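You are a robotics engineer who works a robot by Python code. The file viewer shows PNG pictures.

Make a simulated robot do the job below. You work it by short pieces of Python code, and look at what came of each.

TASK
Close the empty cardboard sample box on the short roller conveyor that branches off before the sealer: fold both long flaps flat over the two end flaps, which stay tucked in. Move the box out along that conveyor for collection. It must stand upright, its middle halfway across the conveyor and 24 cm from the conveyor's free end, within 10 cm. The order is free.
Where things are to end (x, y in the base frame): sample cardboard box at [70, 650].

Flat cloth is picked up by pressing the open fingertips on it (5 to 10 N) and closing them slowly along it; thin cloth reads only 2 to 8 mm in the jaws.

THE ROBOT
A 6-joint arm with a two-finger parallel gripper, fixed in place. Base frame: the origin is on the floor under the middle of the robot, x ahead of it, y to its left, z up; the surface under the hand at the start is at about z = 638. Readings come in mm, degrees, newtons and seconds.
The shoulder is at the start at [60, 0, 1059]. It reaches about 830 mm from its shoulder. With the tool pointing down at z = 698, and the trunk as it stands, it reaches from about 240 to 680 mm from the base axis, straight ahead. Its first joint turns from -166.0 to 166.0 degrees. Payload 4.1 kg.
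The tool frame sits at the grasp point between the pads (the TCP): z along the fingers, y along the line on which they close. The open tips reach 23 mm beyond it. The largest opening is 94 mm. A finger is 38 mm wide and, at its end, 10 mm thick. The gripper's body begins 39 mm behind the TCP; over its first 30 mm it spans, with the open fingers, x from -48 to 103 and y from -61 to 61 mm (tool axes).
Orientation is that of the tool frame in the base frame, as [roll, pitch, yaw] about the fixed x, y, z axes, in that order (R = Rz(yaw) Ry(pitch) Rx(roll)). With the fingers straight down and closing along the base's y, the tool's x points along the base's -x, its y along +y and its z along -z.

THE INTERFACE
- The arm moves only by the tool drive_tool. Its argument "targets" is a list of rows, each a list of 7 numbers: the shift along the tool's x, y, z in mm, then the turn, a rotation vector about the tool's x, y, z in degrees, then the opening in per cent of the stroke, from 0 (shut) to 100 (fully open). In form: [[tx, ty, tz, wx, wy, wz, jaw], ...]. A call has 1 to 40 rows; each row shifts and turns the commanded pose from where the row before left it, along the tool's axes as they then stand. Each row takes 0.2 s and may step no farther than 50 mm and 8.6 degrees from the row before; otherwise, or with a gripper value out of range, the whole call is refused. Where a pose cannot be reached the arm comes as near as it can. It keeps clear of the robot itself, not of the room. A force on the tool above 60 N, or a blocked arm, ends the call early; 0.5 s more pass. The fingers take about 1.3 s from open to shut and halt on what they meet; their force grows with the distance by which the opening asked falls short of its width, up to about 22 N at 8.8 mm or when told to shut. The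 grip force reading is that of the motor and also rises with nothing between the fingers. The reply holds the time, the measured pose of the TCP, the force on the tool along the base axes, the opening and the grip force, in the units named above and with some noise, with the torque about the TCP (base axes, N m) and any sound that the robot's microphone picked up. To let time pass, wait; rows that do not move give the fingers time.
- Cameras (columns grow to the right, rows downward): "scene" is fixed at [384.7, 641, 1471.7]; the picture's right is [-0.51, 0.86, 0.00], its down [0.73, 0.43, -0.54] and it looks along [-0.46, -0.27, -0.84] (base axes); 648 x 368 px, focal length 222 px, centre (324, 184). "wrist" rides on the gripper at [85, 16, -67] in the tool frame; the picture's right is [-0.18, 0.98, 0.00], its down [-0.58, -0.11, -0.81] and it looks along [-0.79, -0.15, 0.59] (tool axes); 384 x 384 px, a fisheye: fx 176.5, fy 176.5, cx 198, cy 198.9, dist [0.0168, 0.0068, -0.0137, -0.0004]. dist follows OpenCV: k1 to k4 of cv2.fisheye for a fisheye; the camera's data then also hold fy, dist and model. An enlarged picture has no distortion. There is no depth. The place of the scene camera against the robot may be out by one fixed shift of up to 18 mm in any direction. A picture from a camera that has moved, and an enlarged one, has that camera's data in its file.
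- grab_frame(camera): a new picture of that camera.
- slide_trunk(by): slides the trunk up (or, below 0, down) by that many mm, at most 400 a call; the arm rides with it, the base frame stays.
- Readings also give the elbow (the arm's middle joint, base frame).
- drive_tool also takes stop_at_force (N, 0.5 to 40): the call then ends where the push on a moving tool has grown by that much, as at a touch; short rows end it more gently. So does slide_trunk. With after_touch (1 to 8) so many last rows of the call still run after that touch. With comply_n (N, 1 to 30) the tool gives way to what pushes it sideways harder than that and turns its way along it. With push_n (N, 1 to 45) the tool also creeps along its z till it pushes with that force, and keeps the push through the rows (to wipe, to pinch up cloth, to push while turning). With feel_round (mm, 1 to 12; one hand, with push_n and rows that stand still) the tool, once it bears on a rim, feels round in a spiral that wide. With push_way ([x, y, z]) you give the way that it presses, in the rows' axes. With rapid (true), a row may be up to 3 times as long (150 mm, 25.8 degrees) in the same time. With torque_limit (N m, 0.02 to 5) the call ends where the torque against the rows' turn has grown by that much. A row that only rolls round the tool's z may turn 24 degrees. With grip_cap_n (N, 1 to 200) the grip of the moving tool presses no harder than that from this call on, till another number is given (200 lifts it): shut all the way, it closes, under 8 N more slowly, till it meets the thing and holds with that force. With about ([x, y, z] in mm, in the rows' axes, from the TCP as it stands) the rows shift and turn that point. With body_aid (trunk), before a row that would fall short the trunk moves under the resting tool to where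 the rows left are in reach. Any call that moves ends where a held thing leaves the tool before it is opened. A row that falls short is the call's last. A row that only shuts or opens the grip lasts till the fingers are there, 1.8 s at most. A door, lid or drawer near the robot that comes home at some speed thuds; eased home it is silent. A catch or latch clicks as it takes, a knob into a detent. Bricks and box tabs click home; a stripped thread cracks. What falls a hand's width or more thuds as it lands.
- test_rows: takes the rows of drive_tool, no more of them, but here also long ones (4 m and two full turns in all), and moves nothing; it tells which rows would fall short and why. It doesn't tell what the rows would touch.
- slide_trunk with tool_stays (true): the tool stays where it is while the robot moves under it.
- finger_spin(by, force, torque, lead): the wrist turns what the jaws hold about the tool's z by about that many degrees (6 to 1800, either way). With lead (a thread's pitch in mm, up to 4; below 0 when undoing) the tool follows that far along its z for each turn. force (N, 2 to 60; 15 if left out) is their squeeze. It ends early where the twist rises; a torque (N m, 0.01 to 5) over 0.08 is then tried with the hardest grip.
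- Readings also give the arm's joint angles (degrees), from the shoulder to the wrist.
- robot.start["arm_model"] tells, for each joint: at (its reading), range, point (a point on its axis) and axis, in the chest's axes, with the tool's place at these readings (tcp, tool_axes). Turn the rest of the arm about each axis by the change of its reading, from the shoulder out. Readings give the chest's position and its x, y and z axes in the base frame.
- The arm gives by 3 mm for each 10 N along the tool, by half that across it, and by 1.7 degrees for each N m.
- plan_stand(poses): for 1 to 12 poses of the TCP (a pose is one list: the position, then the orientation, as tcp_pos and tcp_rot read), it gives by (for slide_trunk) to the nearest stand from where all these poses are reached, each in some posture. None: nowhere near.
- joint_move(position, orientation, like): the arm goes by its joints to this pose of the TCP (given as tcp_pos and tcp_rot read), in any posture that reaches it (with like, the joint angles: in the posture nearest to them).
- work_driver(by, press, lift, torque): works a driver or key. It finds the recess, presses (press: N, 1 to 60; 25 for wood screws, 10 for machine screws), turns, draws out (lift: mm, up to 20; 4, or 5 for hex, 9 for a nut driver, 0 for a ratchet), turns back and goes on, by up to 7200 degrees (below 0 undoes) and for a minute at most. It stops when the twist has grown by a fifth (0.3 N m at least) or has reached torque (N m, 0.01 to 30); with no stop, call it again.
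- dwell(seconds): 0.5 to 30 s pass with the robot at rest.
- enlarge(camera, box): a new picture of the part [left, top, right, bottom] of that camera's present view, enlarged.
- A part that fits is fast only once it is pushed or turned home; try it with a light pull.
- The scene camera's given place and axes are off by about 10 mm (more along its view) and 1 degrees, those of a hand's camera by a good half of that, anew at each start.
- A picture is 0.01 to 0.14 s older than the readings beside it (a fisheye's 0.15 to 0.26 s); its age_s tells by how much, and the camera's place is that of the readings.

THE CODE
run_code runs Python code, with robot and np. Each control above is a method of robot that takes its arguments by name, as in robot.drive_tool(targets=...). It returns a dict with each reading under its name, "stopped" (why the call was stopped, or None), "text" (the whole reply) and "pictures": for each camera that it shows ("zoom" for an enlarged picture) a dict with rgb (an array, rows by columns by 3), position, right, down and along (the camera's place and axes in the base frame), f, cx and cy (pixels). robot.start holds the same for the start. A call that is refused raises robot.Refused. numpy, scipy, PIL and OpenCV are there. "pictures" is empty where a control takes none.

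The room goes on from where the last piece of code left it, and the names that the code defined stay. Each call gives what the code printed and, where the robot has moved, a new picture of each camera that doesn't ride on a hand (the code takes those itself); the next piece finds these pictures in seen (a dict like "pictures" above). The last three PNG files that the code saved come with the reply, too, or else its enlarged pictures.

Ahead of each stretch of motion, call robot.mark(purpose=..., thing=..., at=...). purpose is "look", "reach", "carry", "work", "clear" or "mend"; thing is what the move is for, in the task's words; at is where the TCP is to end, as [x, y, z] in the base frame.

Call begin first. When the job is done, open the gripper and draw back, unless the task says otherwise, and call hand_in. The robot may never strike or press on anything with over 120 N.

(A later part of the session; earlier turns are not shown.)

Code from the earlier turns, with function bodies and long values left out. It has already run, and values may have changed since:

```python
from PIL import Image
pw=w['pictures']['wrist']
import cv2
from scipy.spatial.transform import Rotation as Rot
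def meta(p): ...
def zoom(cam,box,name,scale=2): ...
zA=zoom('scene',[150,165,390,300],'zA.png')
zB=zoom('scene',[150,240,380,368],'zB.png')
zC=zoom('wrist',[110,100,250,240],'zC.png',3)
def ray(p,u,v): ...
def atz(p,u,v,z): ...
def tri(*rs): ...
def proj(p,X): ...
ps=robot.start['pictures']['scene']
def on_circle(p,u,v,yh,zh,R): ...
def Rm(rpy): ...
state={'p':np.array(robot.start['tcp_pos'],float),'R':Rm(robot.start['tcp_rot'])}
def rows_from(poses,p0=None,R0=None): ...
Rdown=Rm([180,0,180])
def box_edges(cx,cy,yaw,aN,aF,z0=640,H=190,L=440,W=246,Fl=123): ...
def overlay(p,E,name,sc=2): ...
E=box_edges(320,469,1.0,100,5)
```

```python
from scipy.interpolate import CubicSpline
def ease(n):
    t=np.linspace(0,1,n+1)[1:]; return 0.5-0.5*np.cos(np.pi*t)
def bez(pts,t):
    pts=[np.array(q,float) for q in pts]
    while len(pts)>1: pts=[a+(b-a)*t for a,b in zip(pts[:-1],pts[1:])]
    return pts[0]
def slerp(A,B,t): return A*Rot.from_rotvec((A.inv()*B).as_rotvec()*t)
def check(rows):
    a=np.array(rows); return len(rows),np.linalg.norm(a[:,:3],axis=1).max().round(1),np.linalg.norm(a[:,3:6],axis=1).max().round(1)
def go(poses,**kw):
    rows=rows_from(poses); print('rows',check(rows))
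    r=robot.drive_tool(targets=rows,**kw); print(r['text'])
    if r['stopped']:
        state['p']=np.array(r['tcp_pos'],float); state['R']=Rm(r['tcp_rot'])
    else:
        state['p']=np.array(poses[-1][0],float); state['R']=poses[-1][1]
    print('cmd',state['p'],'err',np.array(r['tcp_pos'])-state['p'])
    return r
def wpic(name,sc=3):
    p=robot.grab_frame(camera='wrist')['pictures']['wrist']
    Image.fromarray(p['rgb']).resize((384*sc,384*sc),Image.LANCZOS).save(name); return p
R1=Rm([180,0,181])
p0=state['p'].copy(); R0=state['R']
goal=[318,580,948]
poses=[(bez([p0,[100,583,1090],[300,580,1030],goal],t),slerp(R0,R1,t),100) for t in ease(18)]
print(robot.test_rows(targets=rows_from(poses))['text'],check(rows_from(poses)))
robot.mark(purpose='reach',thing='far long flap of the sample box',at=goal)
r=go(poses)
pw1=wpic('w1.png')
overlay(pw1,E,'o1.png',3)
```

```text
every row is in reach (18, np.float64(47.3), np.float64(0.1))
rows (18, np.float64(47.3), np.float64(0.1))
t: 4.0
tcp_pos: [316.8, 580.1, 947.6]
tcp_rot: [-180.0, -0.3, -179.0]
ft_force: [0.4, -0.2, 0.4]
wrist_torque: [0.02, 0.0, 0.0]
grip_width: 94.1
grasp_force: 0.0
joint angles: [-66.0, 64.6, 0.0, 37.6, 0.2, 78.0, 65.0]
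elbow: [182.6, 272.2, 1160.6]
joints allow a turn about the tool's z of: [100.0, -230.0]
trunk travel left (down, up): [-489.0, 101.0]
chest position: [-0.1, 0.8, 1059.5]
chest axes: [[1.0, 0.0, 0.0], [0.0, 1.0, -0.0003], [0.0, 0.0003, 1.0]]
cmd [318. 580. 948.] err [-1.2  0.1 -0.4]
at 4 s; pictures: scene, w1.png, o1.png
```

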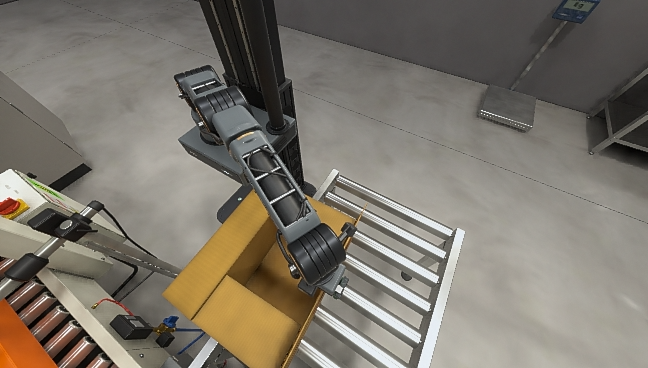

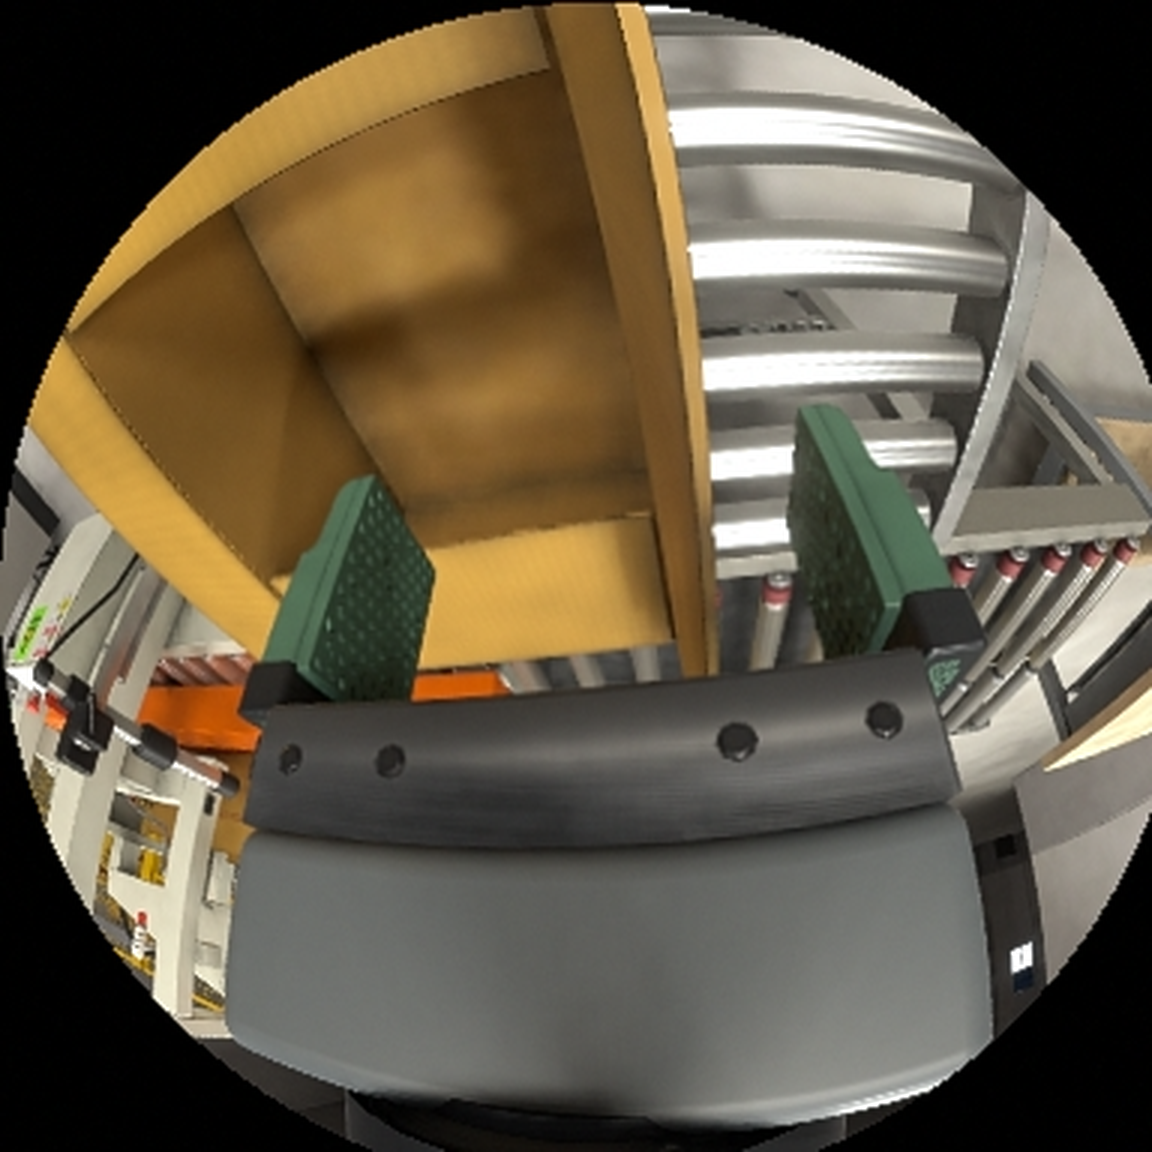

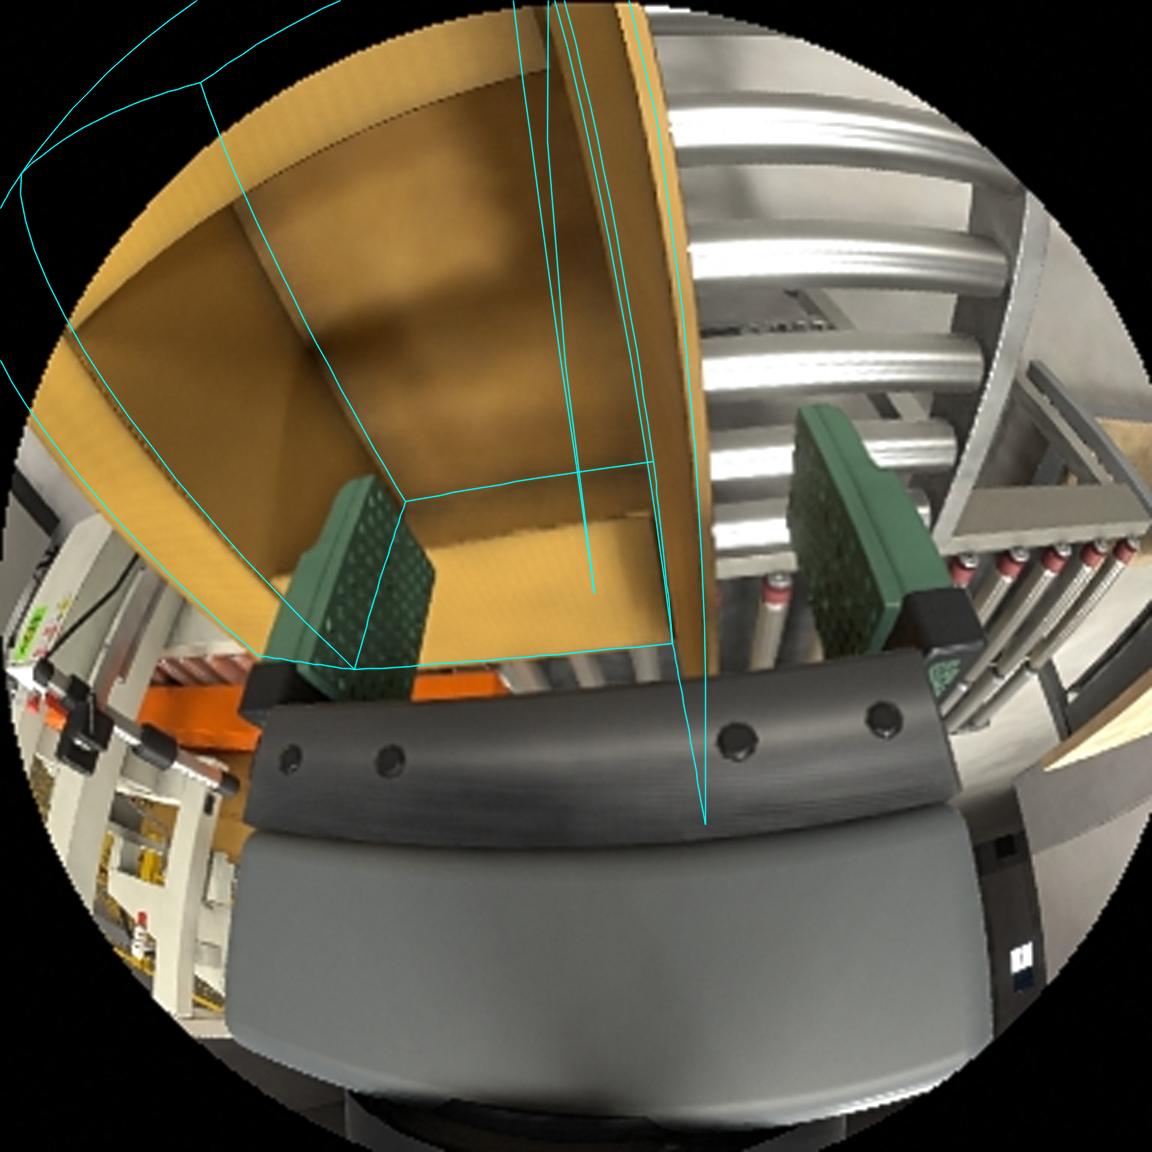

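```python
w=lambda p,u,v: ray(p,(u+0.5)/3-0.5,(v+0.5)/3-0.5)
print(tri(w(pw1,652,513),ray(zB,850,495),ray(zC,925,982)))
print(tri(w(pw1,548,68),ray(zA,1017,484),ray(zC,880,772)))
print(tri(w(pw1,72,335),ray(zA,652,284),ray(zC,388,846)))
print(tri(w(pw1,272,580),ray(zA,415,597),ray(zC,535,1025)))
yF,zH=591.,830.
def far_pose(th,r=97,t=3):
    a=np.radians(th)
    return np.array([318, yF-r*np.sin(a)+t*np.cos(a)-47, zH+r*np.cos(a)+t*np.sin(a)+23])
ths=-19+(65+19)*ease(11)
poses=[(far_pose(th),R1,100) for th in ths]
print(np.array([q[0] for q in poses]))
robot.mark(purpose='work',thing='far long flap of the sample box',at=[float(x) for x in far_pose(90)])
r=go(poses)
pw2=wpic('w2.png')
overlay(pw2,box_edges(320,468,1.0,100,-65),'o1.png',3)
```

```text
(array([412.8 , 591.51, 832.37]), [1.0, 0.5, 1.5])
(array([218.28, 585.  , 833.28]), [2.2, 4.0, 2.3])
(array([226.79, 351.28, 836.69]), [3.8, 4.1, 3.4])
(array([420.44, 357.12, 834.06]), [3.0, 1.9, 1.4])
[[318.   575.71 944.72]
 [318.   567.65 947.12]
 [318.   554.61 949.46]
 [318.   537.6  949.84]
 [318.   518.47 946.63]
 [318.   499.63 939.31]
 [318.   483.35 928.76]
 [318.   471.06 917.01]
 [318.   463.02 906.48]
 [318.   458.69 899.27]
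 [318.   457.36 896.71]]
rows (11, np.float64(20.2), np.float64(0.0))
t: 6.6
tcp_pos: [316.5, 455.5, 895.4]
tcp_rot: [179.9, -0.3, -179.0]
ft_force: [0.2, 0.9, -0.2]
wrist_torque: [0.01, -0.04, 0.03]
grip_width: 94.1
grasp_force: 0.0
joint angles: [-60.6, 43.7, 0.0, 86.0, 0.2, 50.5, 59.4]
elbow: [177.5, 211.8, 1260.8]
joints allow a turn about the tool's z of: [110.0, -230.0]
trunk travel left (down, up): [-489.0, 101.0]
chest position: [-0.1, 0.7, 1059.5]
chest axes: [[1.0, 0.0, 0.0], [0.0, 1.0, -0.0002], [0.0, 0.0002, 1.0]]
cmd [318.   457.36 896.71] err [-1.5  -1.86 -1.31]
at 7 s; pictures: scene, w2.png, o1.png
```

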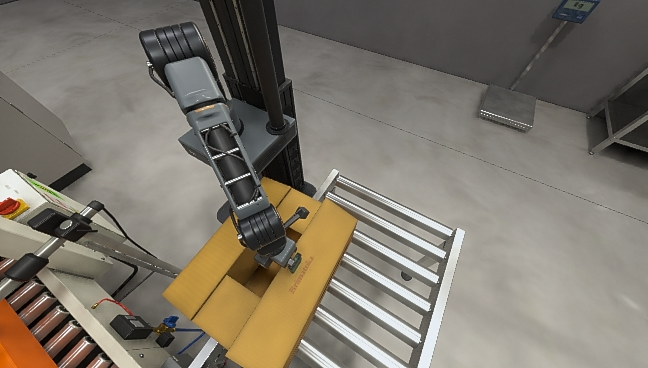

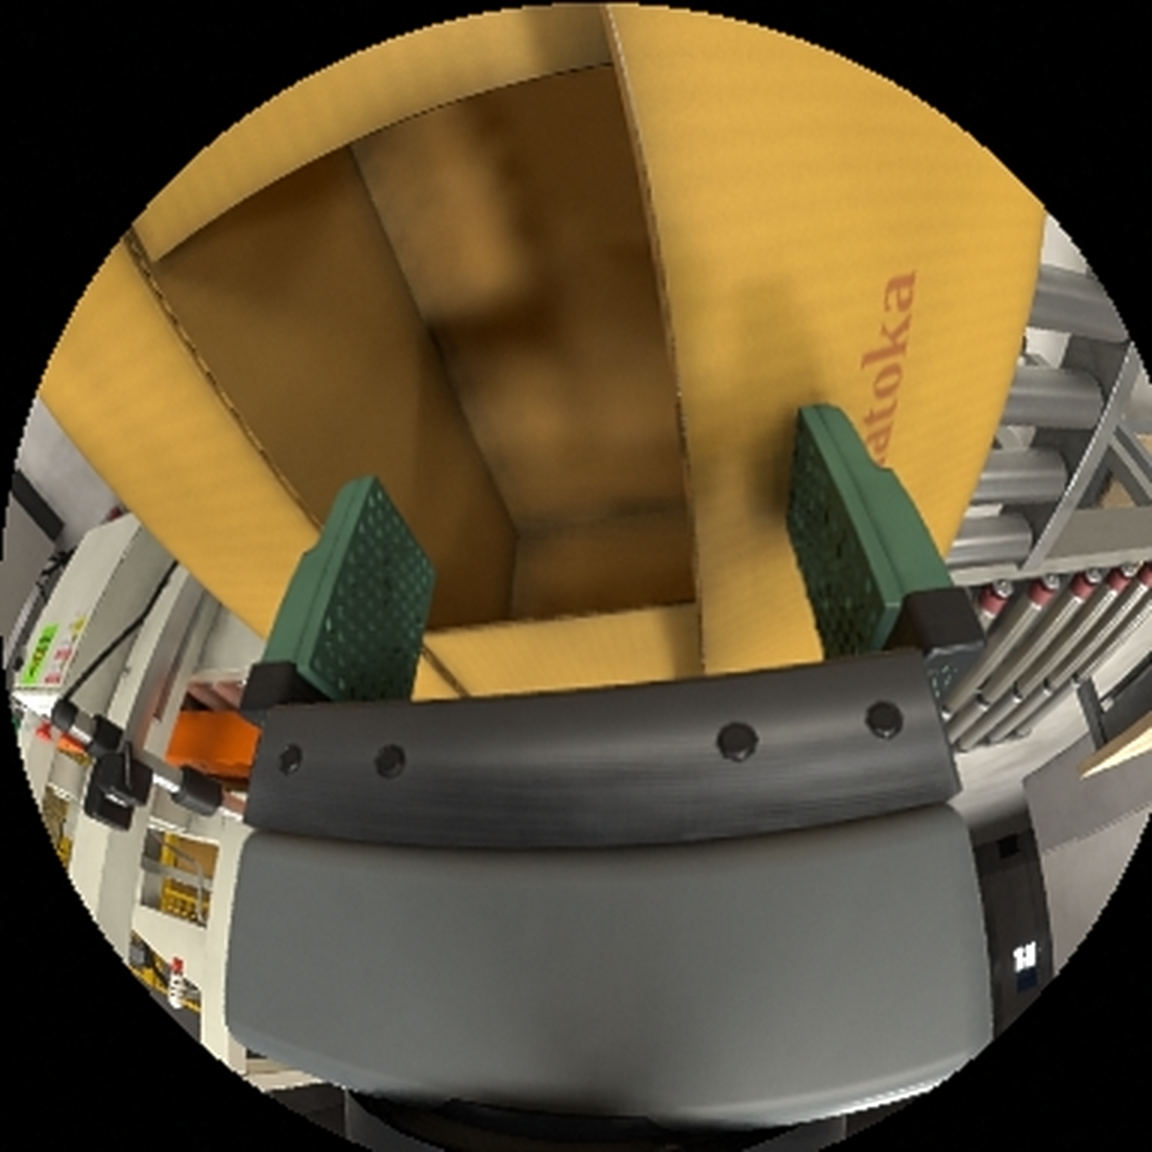

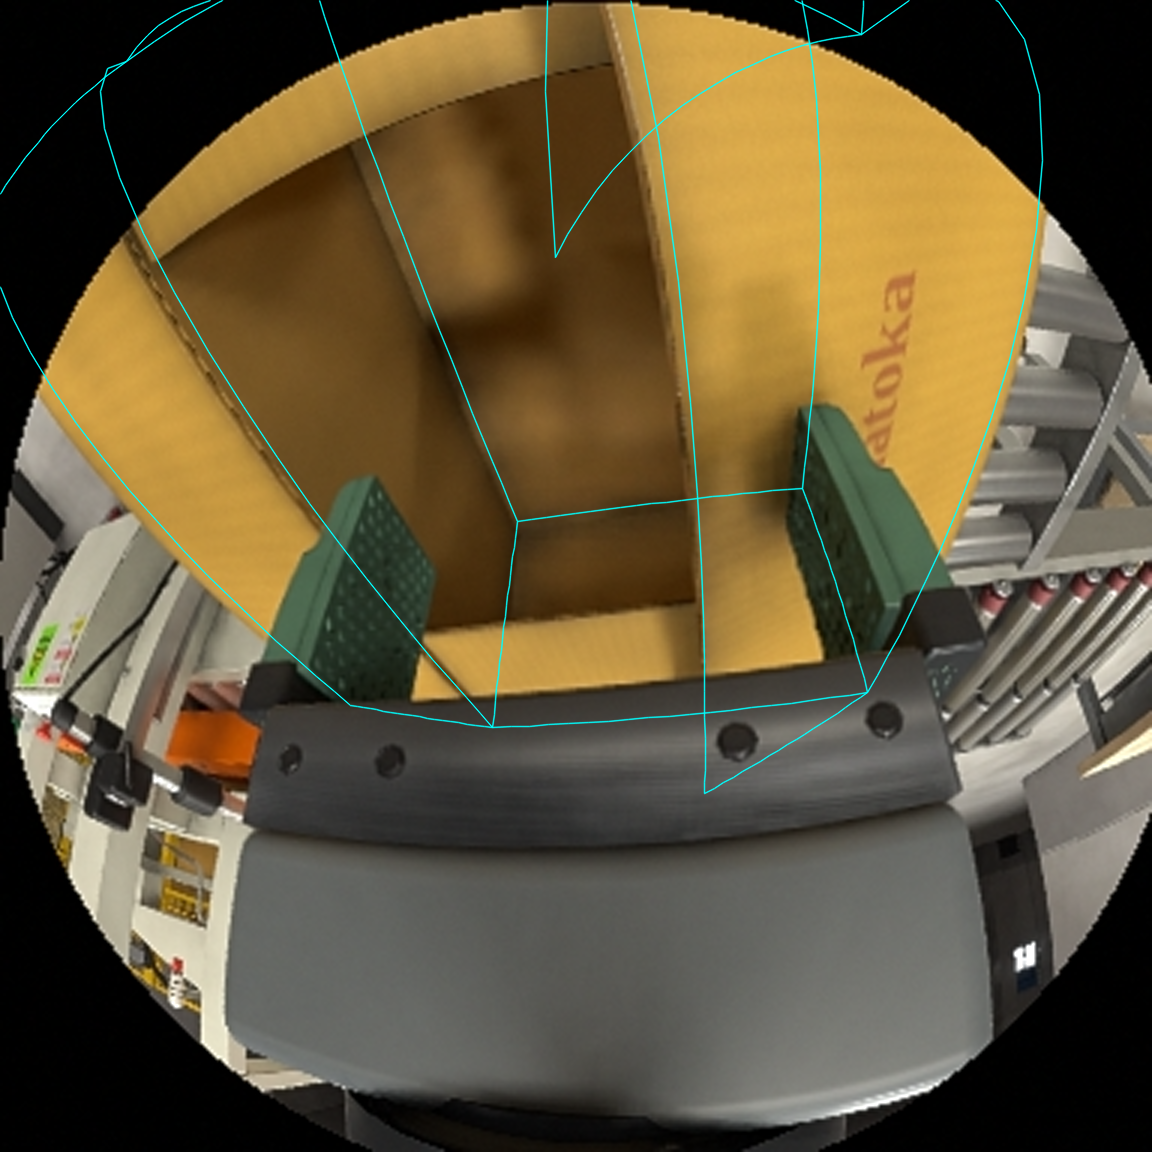

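```python
poses=[(far_pose(th),R1,100) for th in (68,71,74,77,80,83,85,87,89,91,92.5)]
print(np.array([q[0] for q in poses])[-4:])
r=go(poses,stop_at_force=3)
pw3=wpic('w3.png')
zH1=zoom('scene',[150,165,400,368],'zH.png')
```

```text
[[318.   447.29 861.07]
 [318.   447.07 857.69]
 [318.   446.96 854.31]
 [318.   446.96 851.77]]
rows (11, np.float64(5.1), np.float64(0.0))
t: 9.0
tcp_pos: [316.5, 446.7, 861.3]
tcp_rot: [179.9, -0.3, -179.0]
ft_force: [0.6, 0.4, 0.1]
wrist_torque: [0.07, -0.01, 0.01]
grip_width: 94.0
grasp_force: 0.1
joint angles: [-60.0, 46.2, 0.0, 88.5, 0.3, 45.4, 58.8]
elbow: [185.3, 219.8, 1247.7]
joints allow a turn about the tool's z of: [110.0, -230.0]
trunk travel left (down, up): [-489.0, 101.0]
chest position: [-0.1, 0.6, 1059.5]
chest axes: [[1.0, 0.0, 0.0], [0.0, 1.0, -0.0001], [0.0, 0.0001, 1.0]]
heard: thud
stopped in row 10: the force on the tool changed by as much as was asked; the commanded pose now lies on the row's line, as far along as the tool got
cmd [316.5 446.7 861.3] err [0. 0. 0.]
zH.png {'position': array([ 384.7,  641. , 1471.7]), 'right': array([-0.51,  0.86,  0.  ]), 'down': array([ 0.73,  0.43, -0.54]), 'along': array([-0.46, -0.27, -0.84]), 'f': 806.0, 'cx': 826.1, 'cy': 69.3, 'age_s': 0.069} (736, 1296, 3)
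at 9 s; pictures: scene, w3.png, zH.png
```

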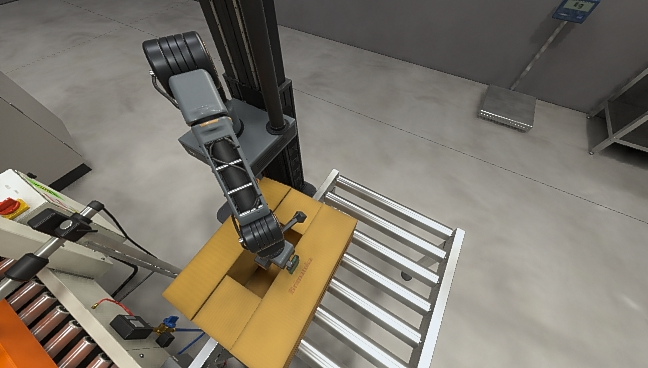

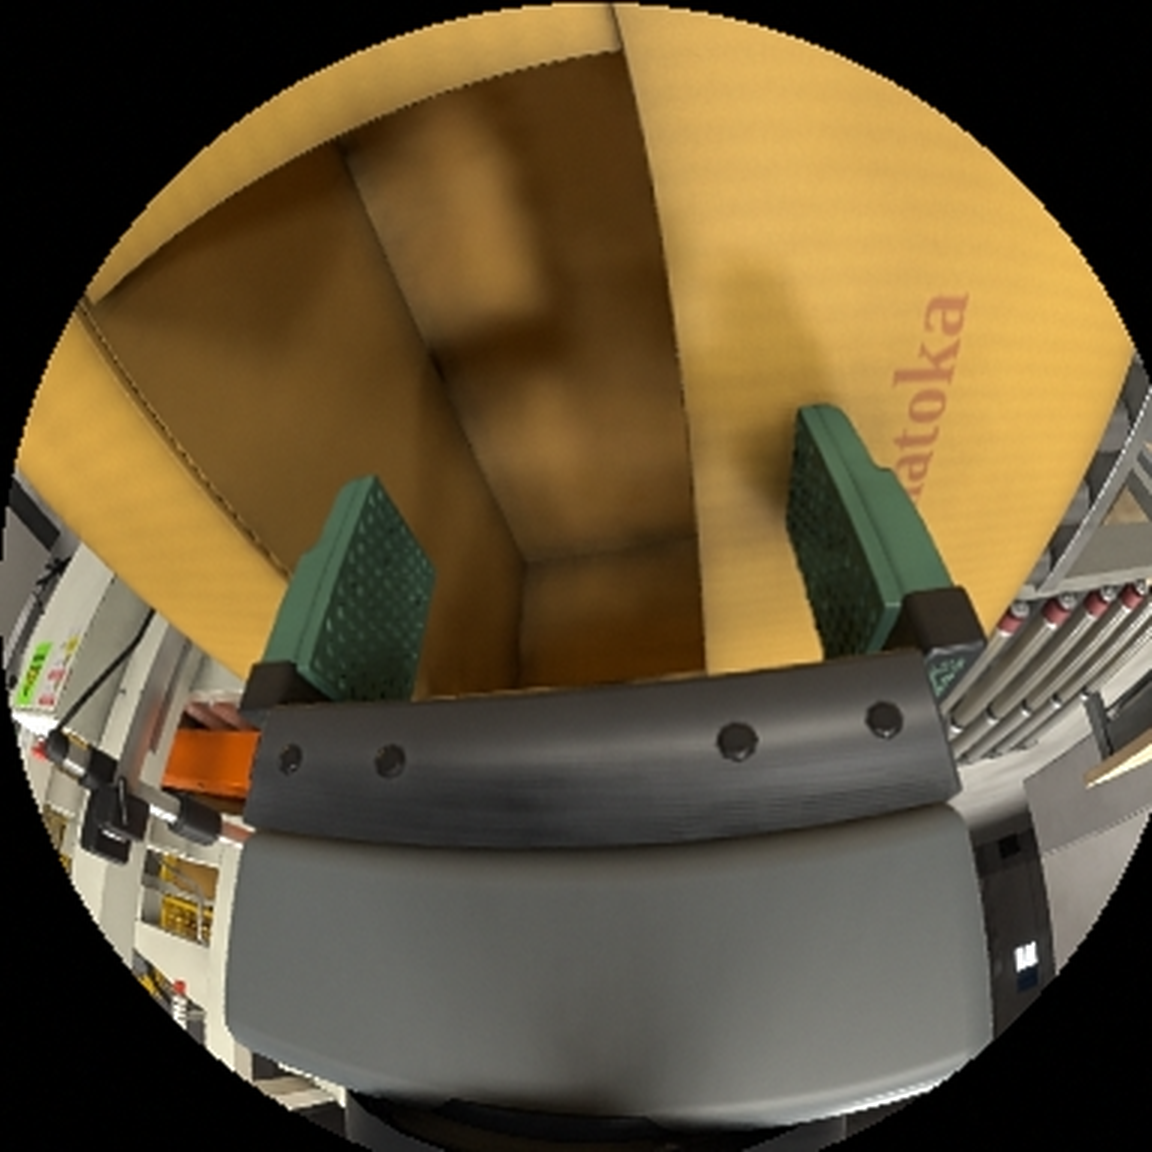

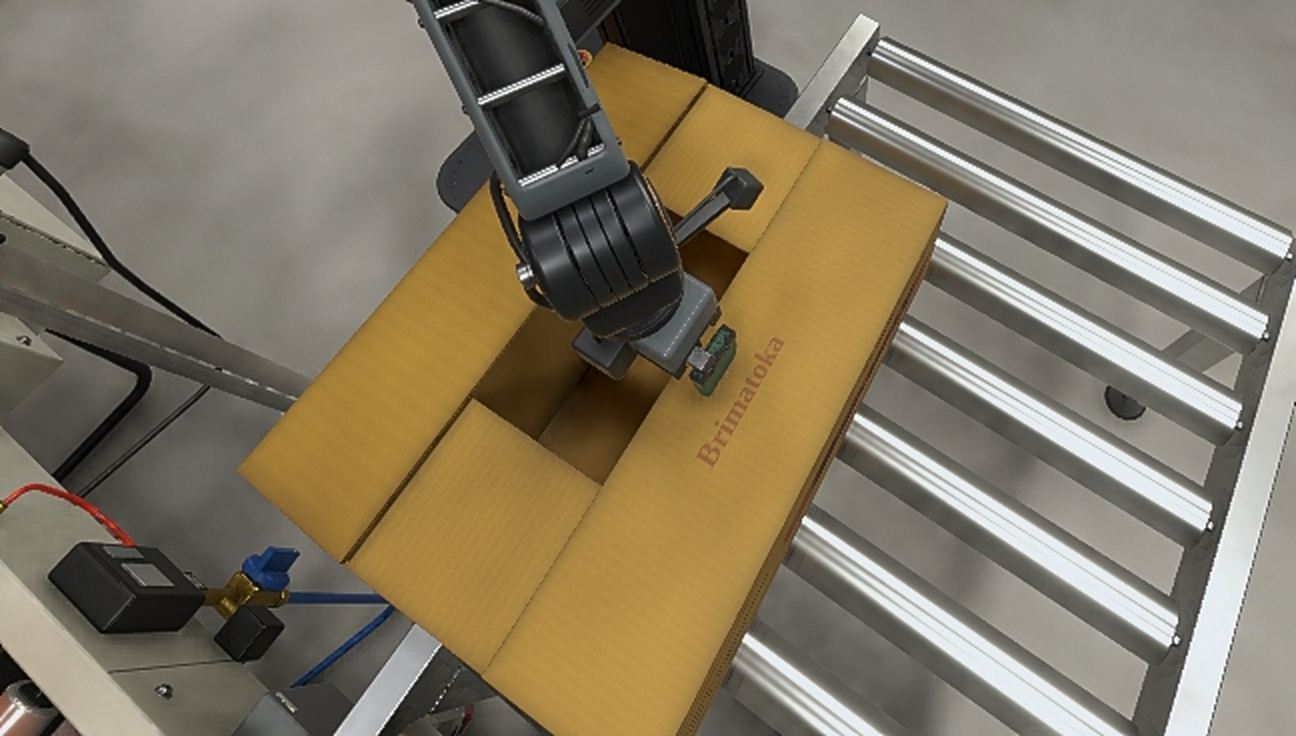

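```python
yN,zN=341.,831.
Fl=124.
def Rtilt(phi,yaw=1.0): return Rot.from_euler('z',yaw,degrees=True)*Rot.from_euler('x',phi,degrees=True)*Rdown
print(Rtilt(55).as_matrix())
def hand2d(y,z,phi,w=94):
    a=np.radians(phi); ty=np.array([np.cos(a),np.sin(a)]); tz=np.array([np.sin(a),-np.cos(a)]); c=np.array([y,z])
    pts=[]
    for s in(-1,1):
        for yy in (w/2,w/2+10):
            for zz in np.linspace(-39,23,16): pts.append(c+s*yy*ty+zz*tz)
    for yy in np.linspace(-61,61,25): pts.append(c+yy*ty-39*tz)
    return np.array(pts)
def segd(P,a,b):
    a=np.array(a,float);b=np.array(b,float);t=np.clip((P-a)@(b-a)/((b-a)@(b-a)),0,1); return np.linalg.norm(P-(a+t[:,None]*(b-a)),axis=1).min()
edge=lambda al: np.array([yN-Fl*np.sin(np.radians(al)),zN+Fl*np.cos(np.radians(al))])
def tcp_for(al,phi,ey,ez):
    a=np.radians(phi); ty=np.array([np.cos(a),np.sin(a)]); tz=np.array([np.sin(a),-np.cos(a)])
    return edge(al)-ey*ty-ez*tz
end=tcp_for(100,55,-27,0); print(edge(100),end)
p0=state['p'].copy()
ctrl=[[p0[1],p0[2]],[440,930],[290,930],[170,940],[150,870],end]
poses=[];
for t in ease(20):
    q=bez(ctrl,t); s=np.clip((t-0.08)/0.75,0,1); phi=55*(s*s*(3-2*s))
    poses.append((np.array([p0[0]+(321-p0[0])*t,q[0],q[1]]),Rtilt(phi),100))
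    H=hand2d(q[0],q[1],phi)
    print(q,round(phi,1),round(segd(H,(yN,zN),edge(100)),1),round(segd(H,(yN,835),(591,835)),1))
print(check(rows_from(poses)),robot.test_rows(targets=rows_from(poses))['text'])
print('platform corner',atz(ps,243,178,885),atz(ps,297,120,885))
```

```text
[[-1.   -0.01 -0.01]
 [-0.02  0.57  0.82]
 [ 0.    0.82 -0.57]]
[218.88 809.47] [234.37 831.58]
[446.44 863.39] 0.0 49.3 5.4
[445.05 869.31] 0.0 49.5 11.3
[440.89 878.1 ] 0.0 49.2 20.1
[431.9  888.45] 0.1 48.3 30.4
[416.27 898.98] 1.2 47.6 39.8
[393.18 908.42] 4.1 50.5 46.5
[363.2  915.76] 9.1 57.4 54.7
[328.37 920.23] 15.8 61.4 72.1
[291.83 921.26] 23.9 61.5 84.2
[257.22 918.53] 32.4 57.7 94.8
[227.95 912.02] 40.6 51.7 109.6
[206.54 902.17] 47.4 48.9 121.5
[194.22 889.9 ] 52.2 45.8 126.6
[190.77 876.5 ] 54.6 39.7 123.6
[194.68 863.42] 55.0 32.4 113.2
[203.54 851.92] 55.0 25.2 99.6
[214.47 842.82] 55.0 22.2 85.6
[224.67 836.46] 55.0 21.6 73.6
[231.81 832.78] 55.0 20.5 65.6
[234.37 831.58] 55.0 20.1 62.8
(20, np.float64(36.6), np.float64(8.6)) every row is in reach
platform corner [174.65 217.65 885.  ] [-134.59  214.45  885.  ]
at 9 s; pictures: scene
```

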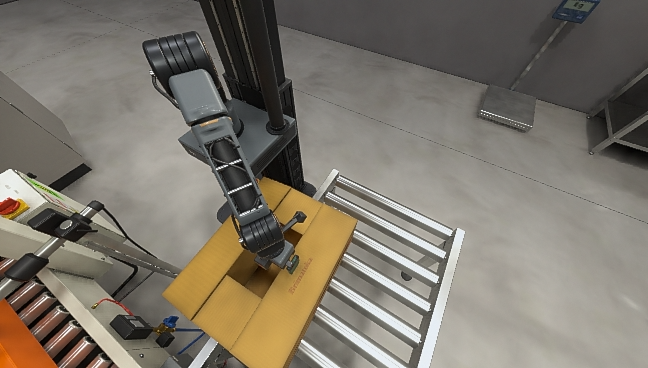

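```python
print('cam in zH',proj(zH1,pw3['position']))
zP=zoom('scene',[165,100,315,200],'zP.png')
im=Image.fromarray(pw['rgb']).crop((0,100,130,260)).resize((130*8,160*8),Image.LANCZOS); im.save('wP.png')
```

```text
cam in zH [717.83 213.84]
zP.png {'position': array([ 384.7,  641. , 1471.7]), 'right': array([-0.51,  0.86,  0.  ]), 'down': array([ 0.73,  0.43, -0.54]), 'along': array([-0.46, -0.27, -0.84]), 'f': 1636.4, 'cx': 1266.7, 'cy': 618.7, 'age_s': 0.069} (736, 1296, 3)
at 9 s; pictures: zP.png, wP.png
```

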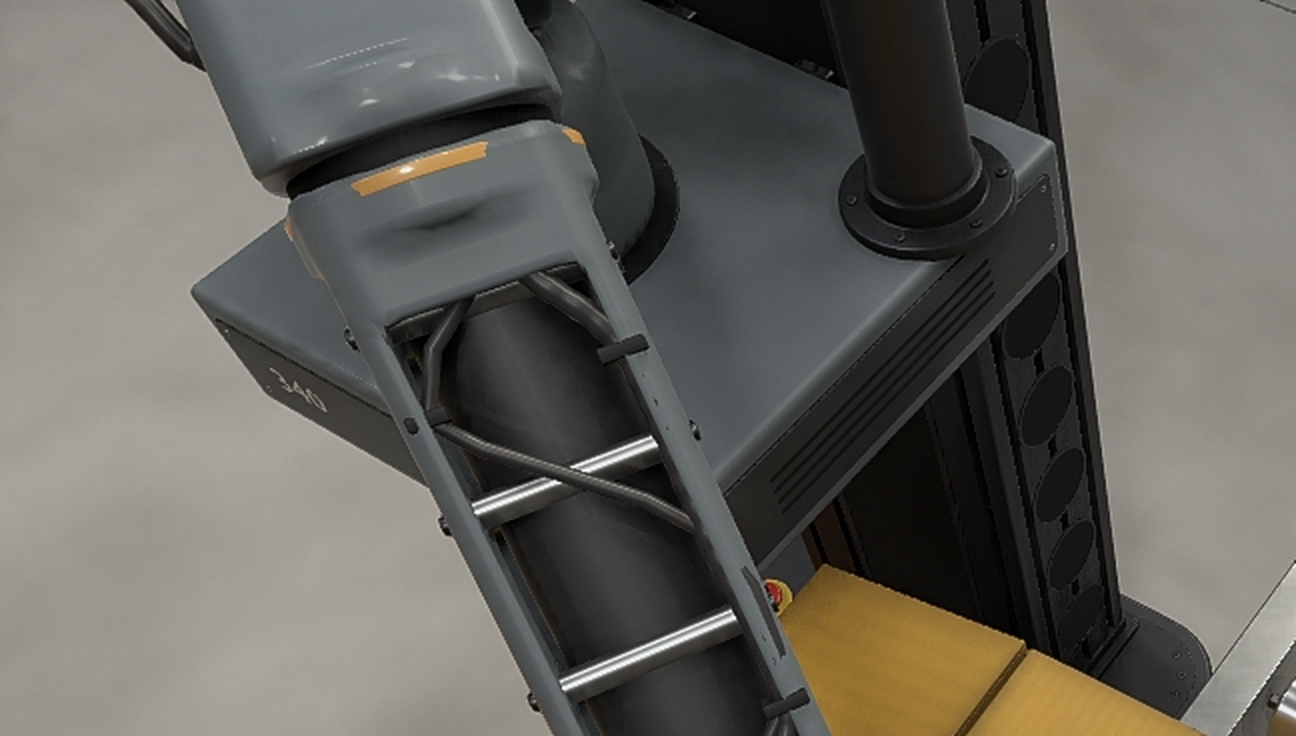

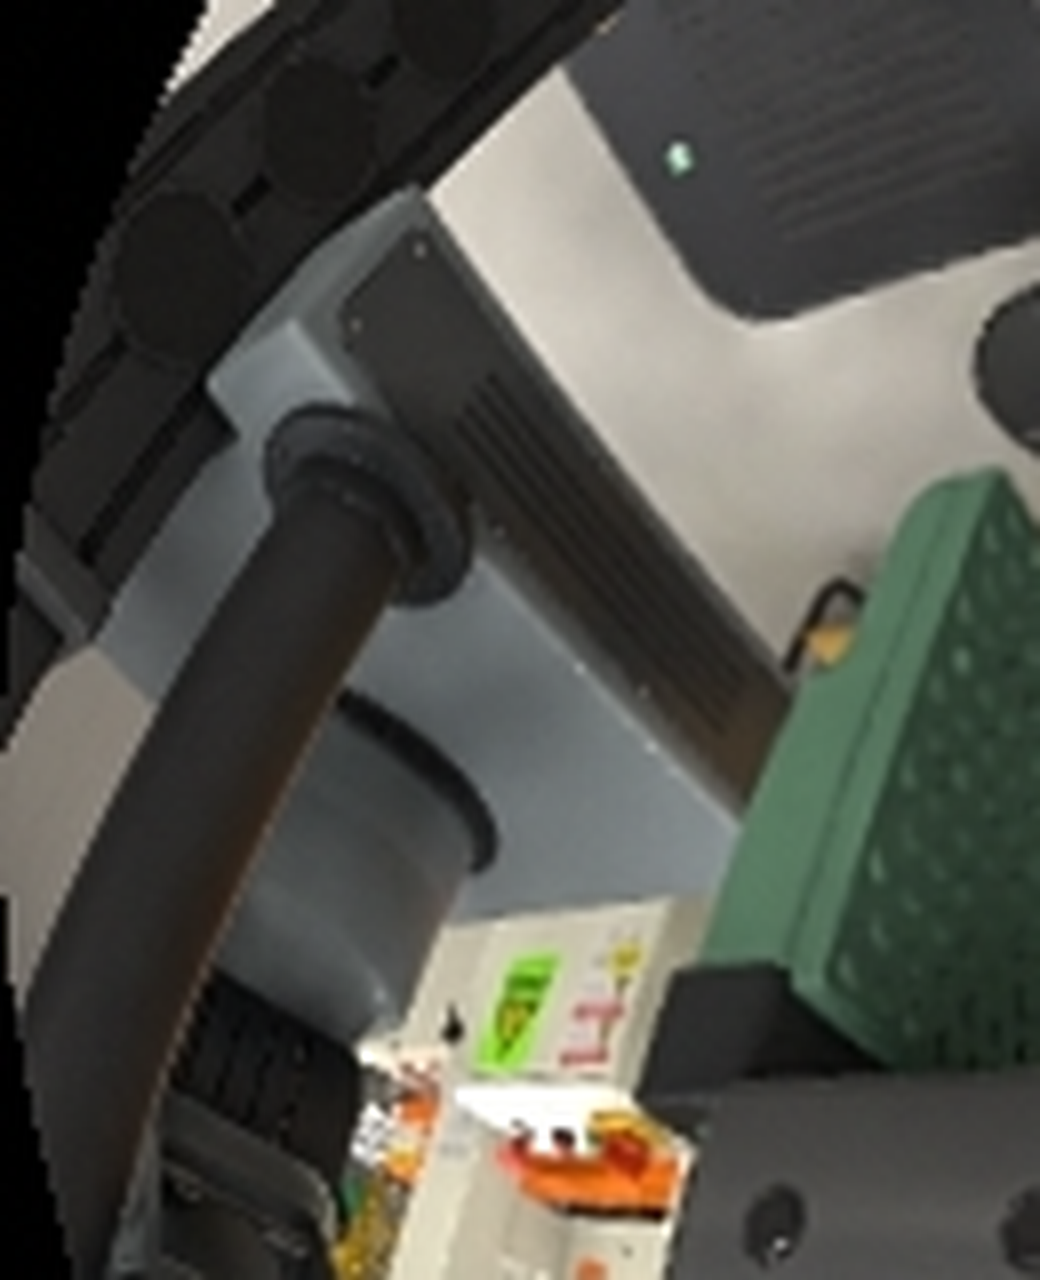

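```python
wp=lambda u,v: ray(pw,(u+0.5)/8-0.5,100+(v+0.5)/8-0.5)
print(tri(wp(420,247),ray(zP,1052,247)))
print(tri(wp(356,324),ray(zP,1044,189)))
print(tri(wp(295,322),ray(zP,1052,143)))
print(tri(wp(420,190),ray(zP,1066,255)))
for z in (830,): print(atz(zA,515,120,z))
for z in (899,): print(atz(zA,490,55,z),atz(zP,192,290,z))
```

```text
(array([-113.74,  209.  ,  837.59]), [6.6, 6.6])
(array([-113.63,  210.22,  878.9 ]), [5.9, 5.9])
(array([-129.81,  206.69,  895.12]), [5.5, 5.5])
(array([-127.16,  206.2 ,  820.  ]), [7.7, 7.7])
[177.54 208.23 830.  ]
[173.2  212.36 899.  ] [170.97 -78.72 899.  ]
at 9 s; pictures: none, as the robot has not moved
```

```python
def atx(r_,x): o,d=r_; return o+d*(x-o[0])/d[0]
def atz_(r_,z): o,d=r_; return o+d*(z-o[2])/d[2]
print('tip corner',tri(wp(806,636),ray(zA,617,67)))
for z in (805,810,815): print('wrist tip',atz_(wp(806,636),z),'scene tip',atz(zA,617,67,z))
for z in (815,820,825): print('wrist platform bottom edge',atz_(wp(430,200),z),atz_(wp(785,670),z),'scene',atz(zA,518,119,z),atz(zP,1066,255,z))
for z in (895,899): print('wrist platform top edge',atz_(wp(297,322),z),atz_(wp(742,815),z),'scene',atz(zA,490,55,z),atz(zP,1054,143,z))
```

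```text
tip corner (array([106.59, 226.51, 820.09]), [4.6, 4.6])
wrist tip [121.02 203.88 805.  ] scene tip [102.55 222.25 805.  ]
wrist tip [116.63 209.25 810.  ] scene tip [104.67 225.39 810.  ]
wrist tip [112.24 214.62 815.  ] scene tip [106.78 228.53 815.  ]
wrist platform bottom edge [-122.31  190.94  815.  ] [128.57 190.66 815.  ] scene [171.13 199.27 815.  ] [-124.47  211.39  815.  ]
wrist platform bottom edge [-123.43  196.64  820.  ] [123.95 196.36 820.  ] scene [172.76 202.63 820.  ] [-120.59  214.66  820.  ]
wrist platform bottom edge [-124.55  202.35  825.  ] [119.33 202.07 825.  ] scene [174.39 205.99 825.  ] [-116.71  217.93  825.  ]
wrist platform top edge [-130.3   198.41  895.  ] [124.75 205.23 895.  ] scene [171.72 209.37 895.  ] [-124.93  213.64  895.  ]
wrist platform top edge [-131.33  204.17  899.  ] [120.04 210.9  899.  ] scene [173.2  212.36 899.  ] [-121.39  216.61  899.  ]
at 9 s; pictures: none, as the robot has not moved
```

```python
XG=331.
poses=[]
for t in ease(22):
    q=bez(ctrl,t); s=np.clip((t-0.08)/0.75,0,1); phi=55*(s*s*(3-2*s))
    poses.append((np.array([p0[0]+(XG-p0[0])*min(1,t*1.4),q[0],q[1]]),Rtilt(phi),100))
tt=robot.test_rows(targets=rows_from(poses))['text']; print(check(rows_from(poses)),tt)
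assert tt.startswith('every')
robot.mark(purpose='reach',thing='near long flap of the sample box',at=[XG,float(end[0]),float(end[1])])
r=go(poses)
pw4=wpic('w4.png')
overlay(pw4,box_edges(320,466,1.0,100,-90,W=250,Fl=124),'o1.png',3)
zH2=zoom('scene',[150,165,400,368],'zH.png')
```

```text
(22, np.float64(33.2), np.float64(7.8)) every row is in reach
rows (22, np.float64(33.2), np.float64(7.8))
t: 13.7
tcp_pos: [330.8, 235.8, 831.7]
tcp_rot: [125.2, 0.2, -179.2]
ft_force: [0.5, 0.1, 0.0]
wrist_torque: [-0.02, -0.01, 0.0]
grip_width: 94.1
grasp_force: 0.0
joint angles: [-18.3, 41.5, 0.0, 135.6, 105.8, 53.9, -86.9]
elbow: [281.8, 78.8, 1269.1]
joints allow a turn about the tool's z of: [260.0, -80.0]
trunk travel left (down, up): [-489.0, 101.0]
chest position: [-0.1, 0.7, 1059.5]
chest axes: [[1.0, 0.0, 0.0], [0.0, 1.0, -0.0002], [0.0, 0.0002, 1.0]]
cmd [331.   234.37 831.58] err [-0.2   1.43  0.12]
zH.png {'position': array([ 384.7,  641. , 1471.7]), 'right': array([-0.51,  0.86,  0.  ]), 'down': array([ 0.73,  0.43, -0.54]), 'along': array([-0.46, -0.27, -0.84]), 'f': 806.0, 'cx': 826.1, 'cy': 69.3, 'age_s': 0.087} (736, 1296, 3)
at 14 s; pictures: scene, w4.png, o1.png, zH.png
```

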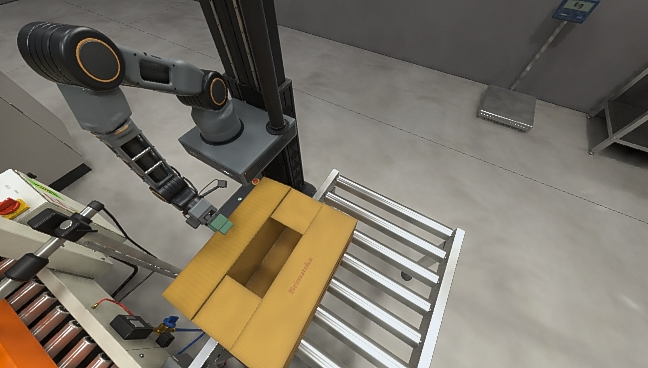

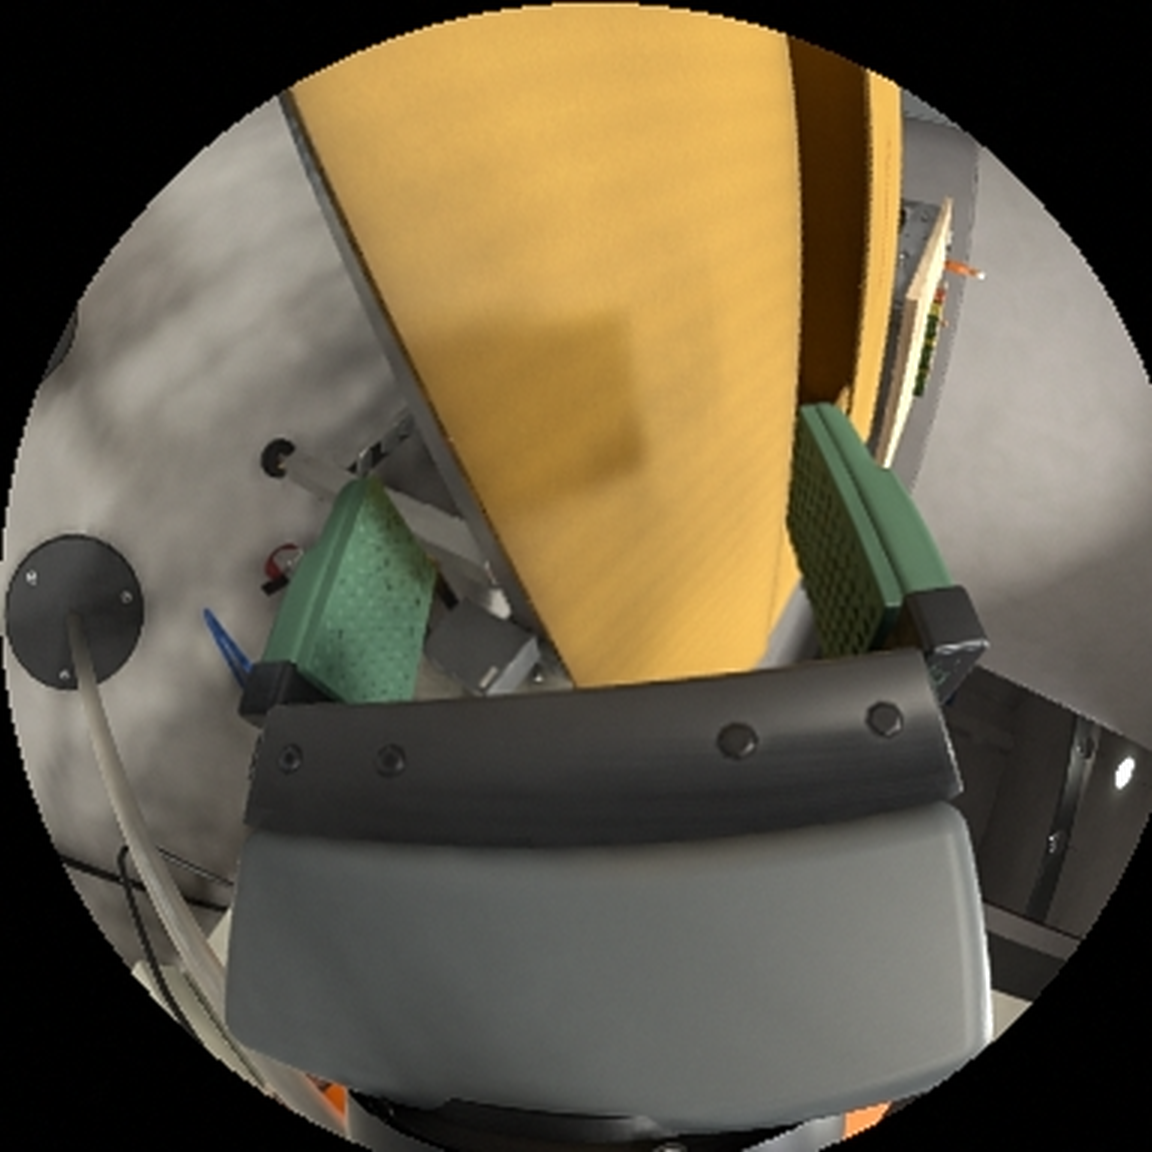

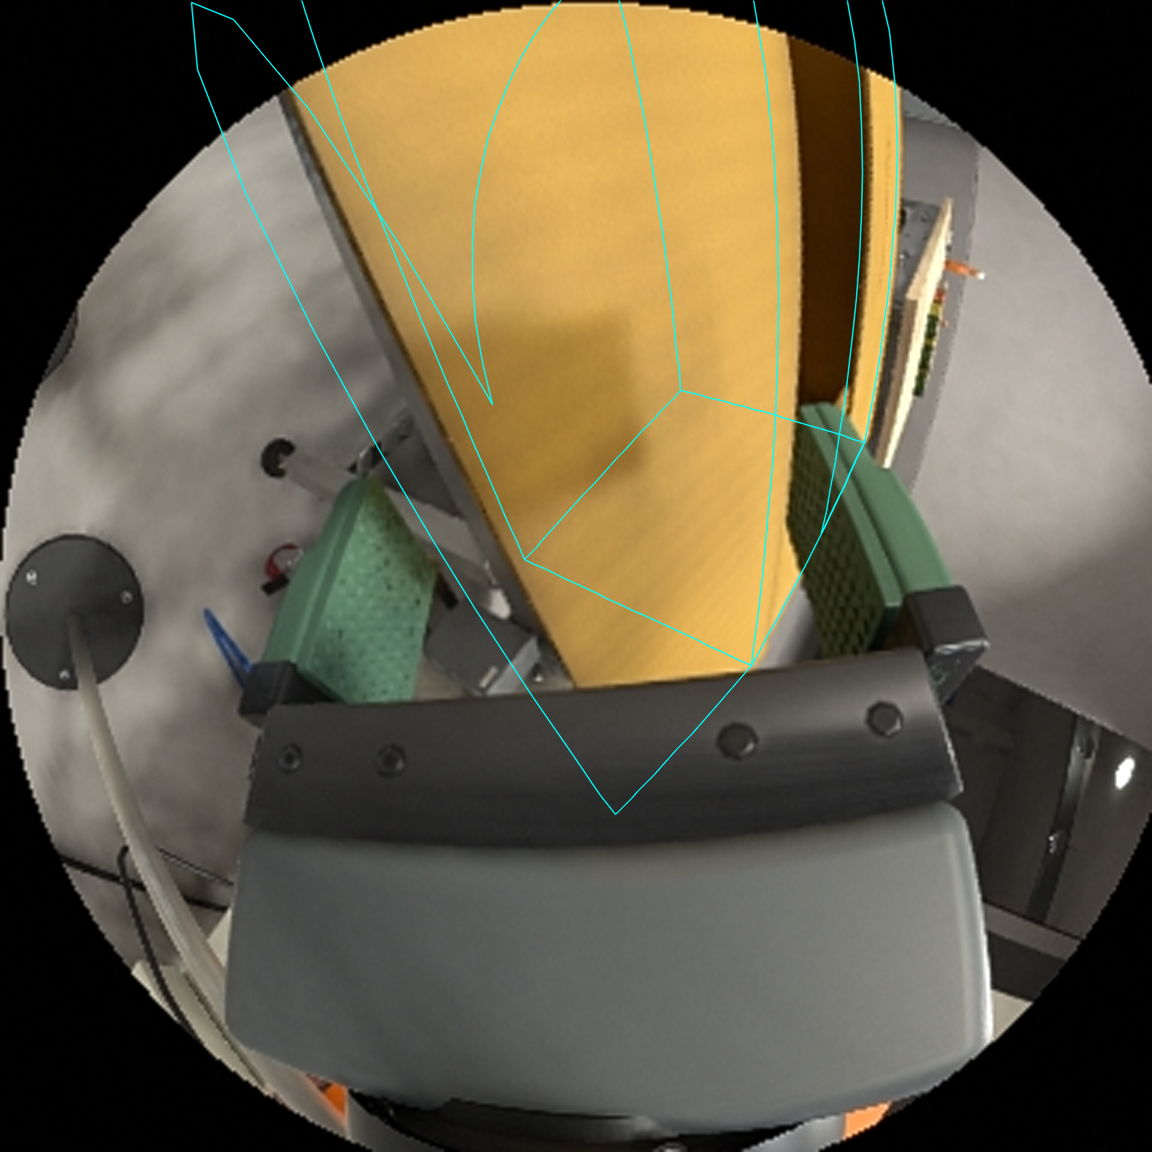

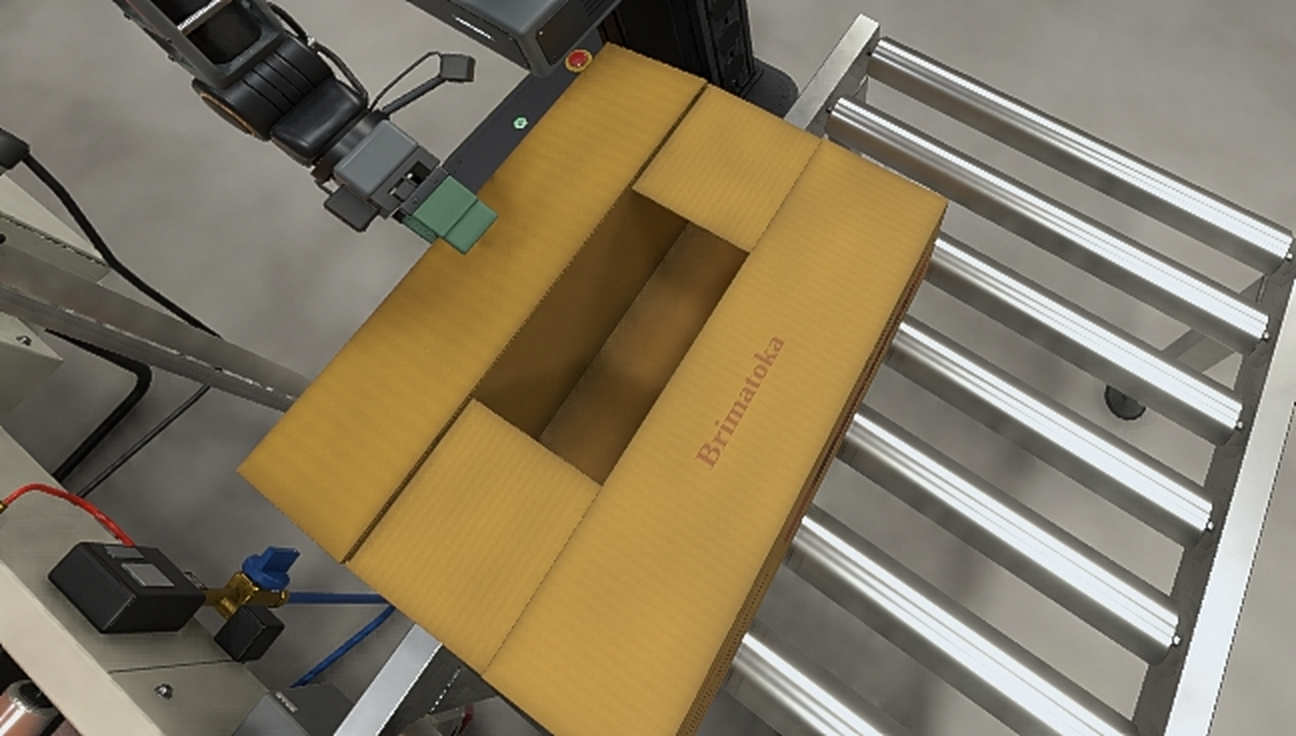

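```python
from scipy.optimize import least_squares
def fitline(obs,y0,z0,yaw=None):
    def res(q):
        a=np.radians(q[2] if yaw is None else yaw); P=np.array([320,q[0],q[1]]); D=np.array([np.cos(a),np.sin(a),0])
        out=[]
        for o,d in obs:
            n=np.cross(d,D); n/=np.linalg.norm(n); out.append((P-o)@n)
        return out
    s=least_squares(res,[y0,z0,1.0]); return s.x,np.round(s.fun,1)
tip=[w(pw4,295,92),w(pw4,380,290),w(pw4,455,442),w(pw4,578,683),w(pw2,42,398),w(pw2,130,510),w(pw2,260,635),w(pw3,20,474),w(pw3,245,676),w(pw1,30,430),w(pw1,245,648)]
print('tip (inner face edge)',fitline(tip,225,820))
hin=[w(pw4,788,40),w(pw4,800,200),w(pw4,798,390),w(pw2,127,238),w(pw2,205,372),w(pw2,315,525),w(pw3,80,308),w(pw3,180,455),w(pw3,280,573),w(pw1,64,338),w(pw1,240,565)]
print('hinge (inner face edge)',fitline(hin,341,833))
far=[w(pw4,868,70),w(pw4,868,200),w(pw4,858,380),w(pw3,627,55),w(pw3,680,360),w(pw3,705,660)]
print('far flap edge',fitline(far,466,835))
```

```text
tip (inner face edge) (array([228.13, 818.09,   3.14]), array([ 0.7,  0.1,  0.1, -1. ,  0.6, -0.5, -0.5, -1.5,  1.5, -0.1,  0.6]))
hinge (inner face edge) (array([345.56, 836.18,   1.63]), array([-0.1, -0.4,  0.4, -0.1,  0.1,  0.4, -0.1, -0.1, -0.2,  0.2, -0.3]))
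far flap edge (array([470.14, 834.28,   1.94]), array([ 0.1, -1.6,  1.5,  0. ,  0.2, -0.2]))
at 14 s; pictures: none, as the robot has not moved
```

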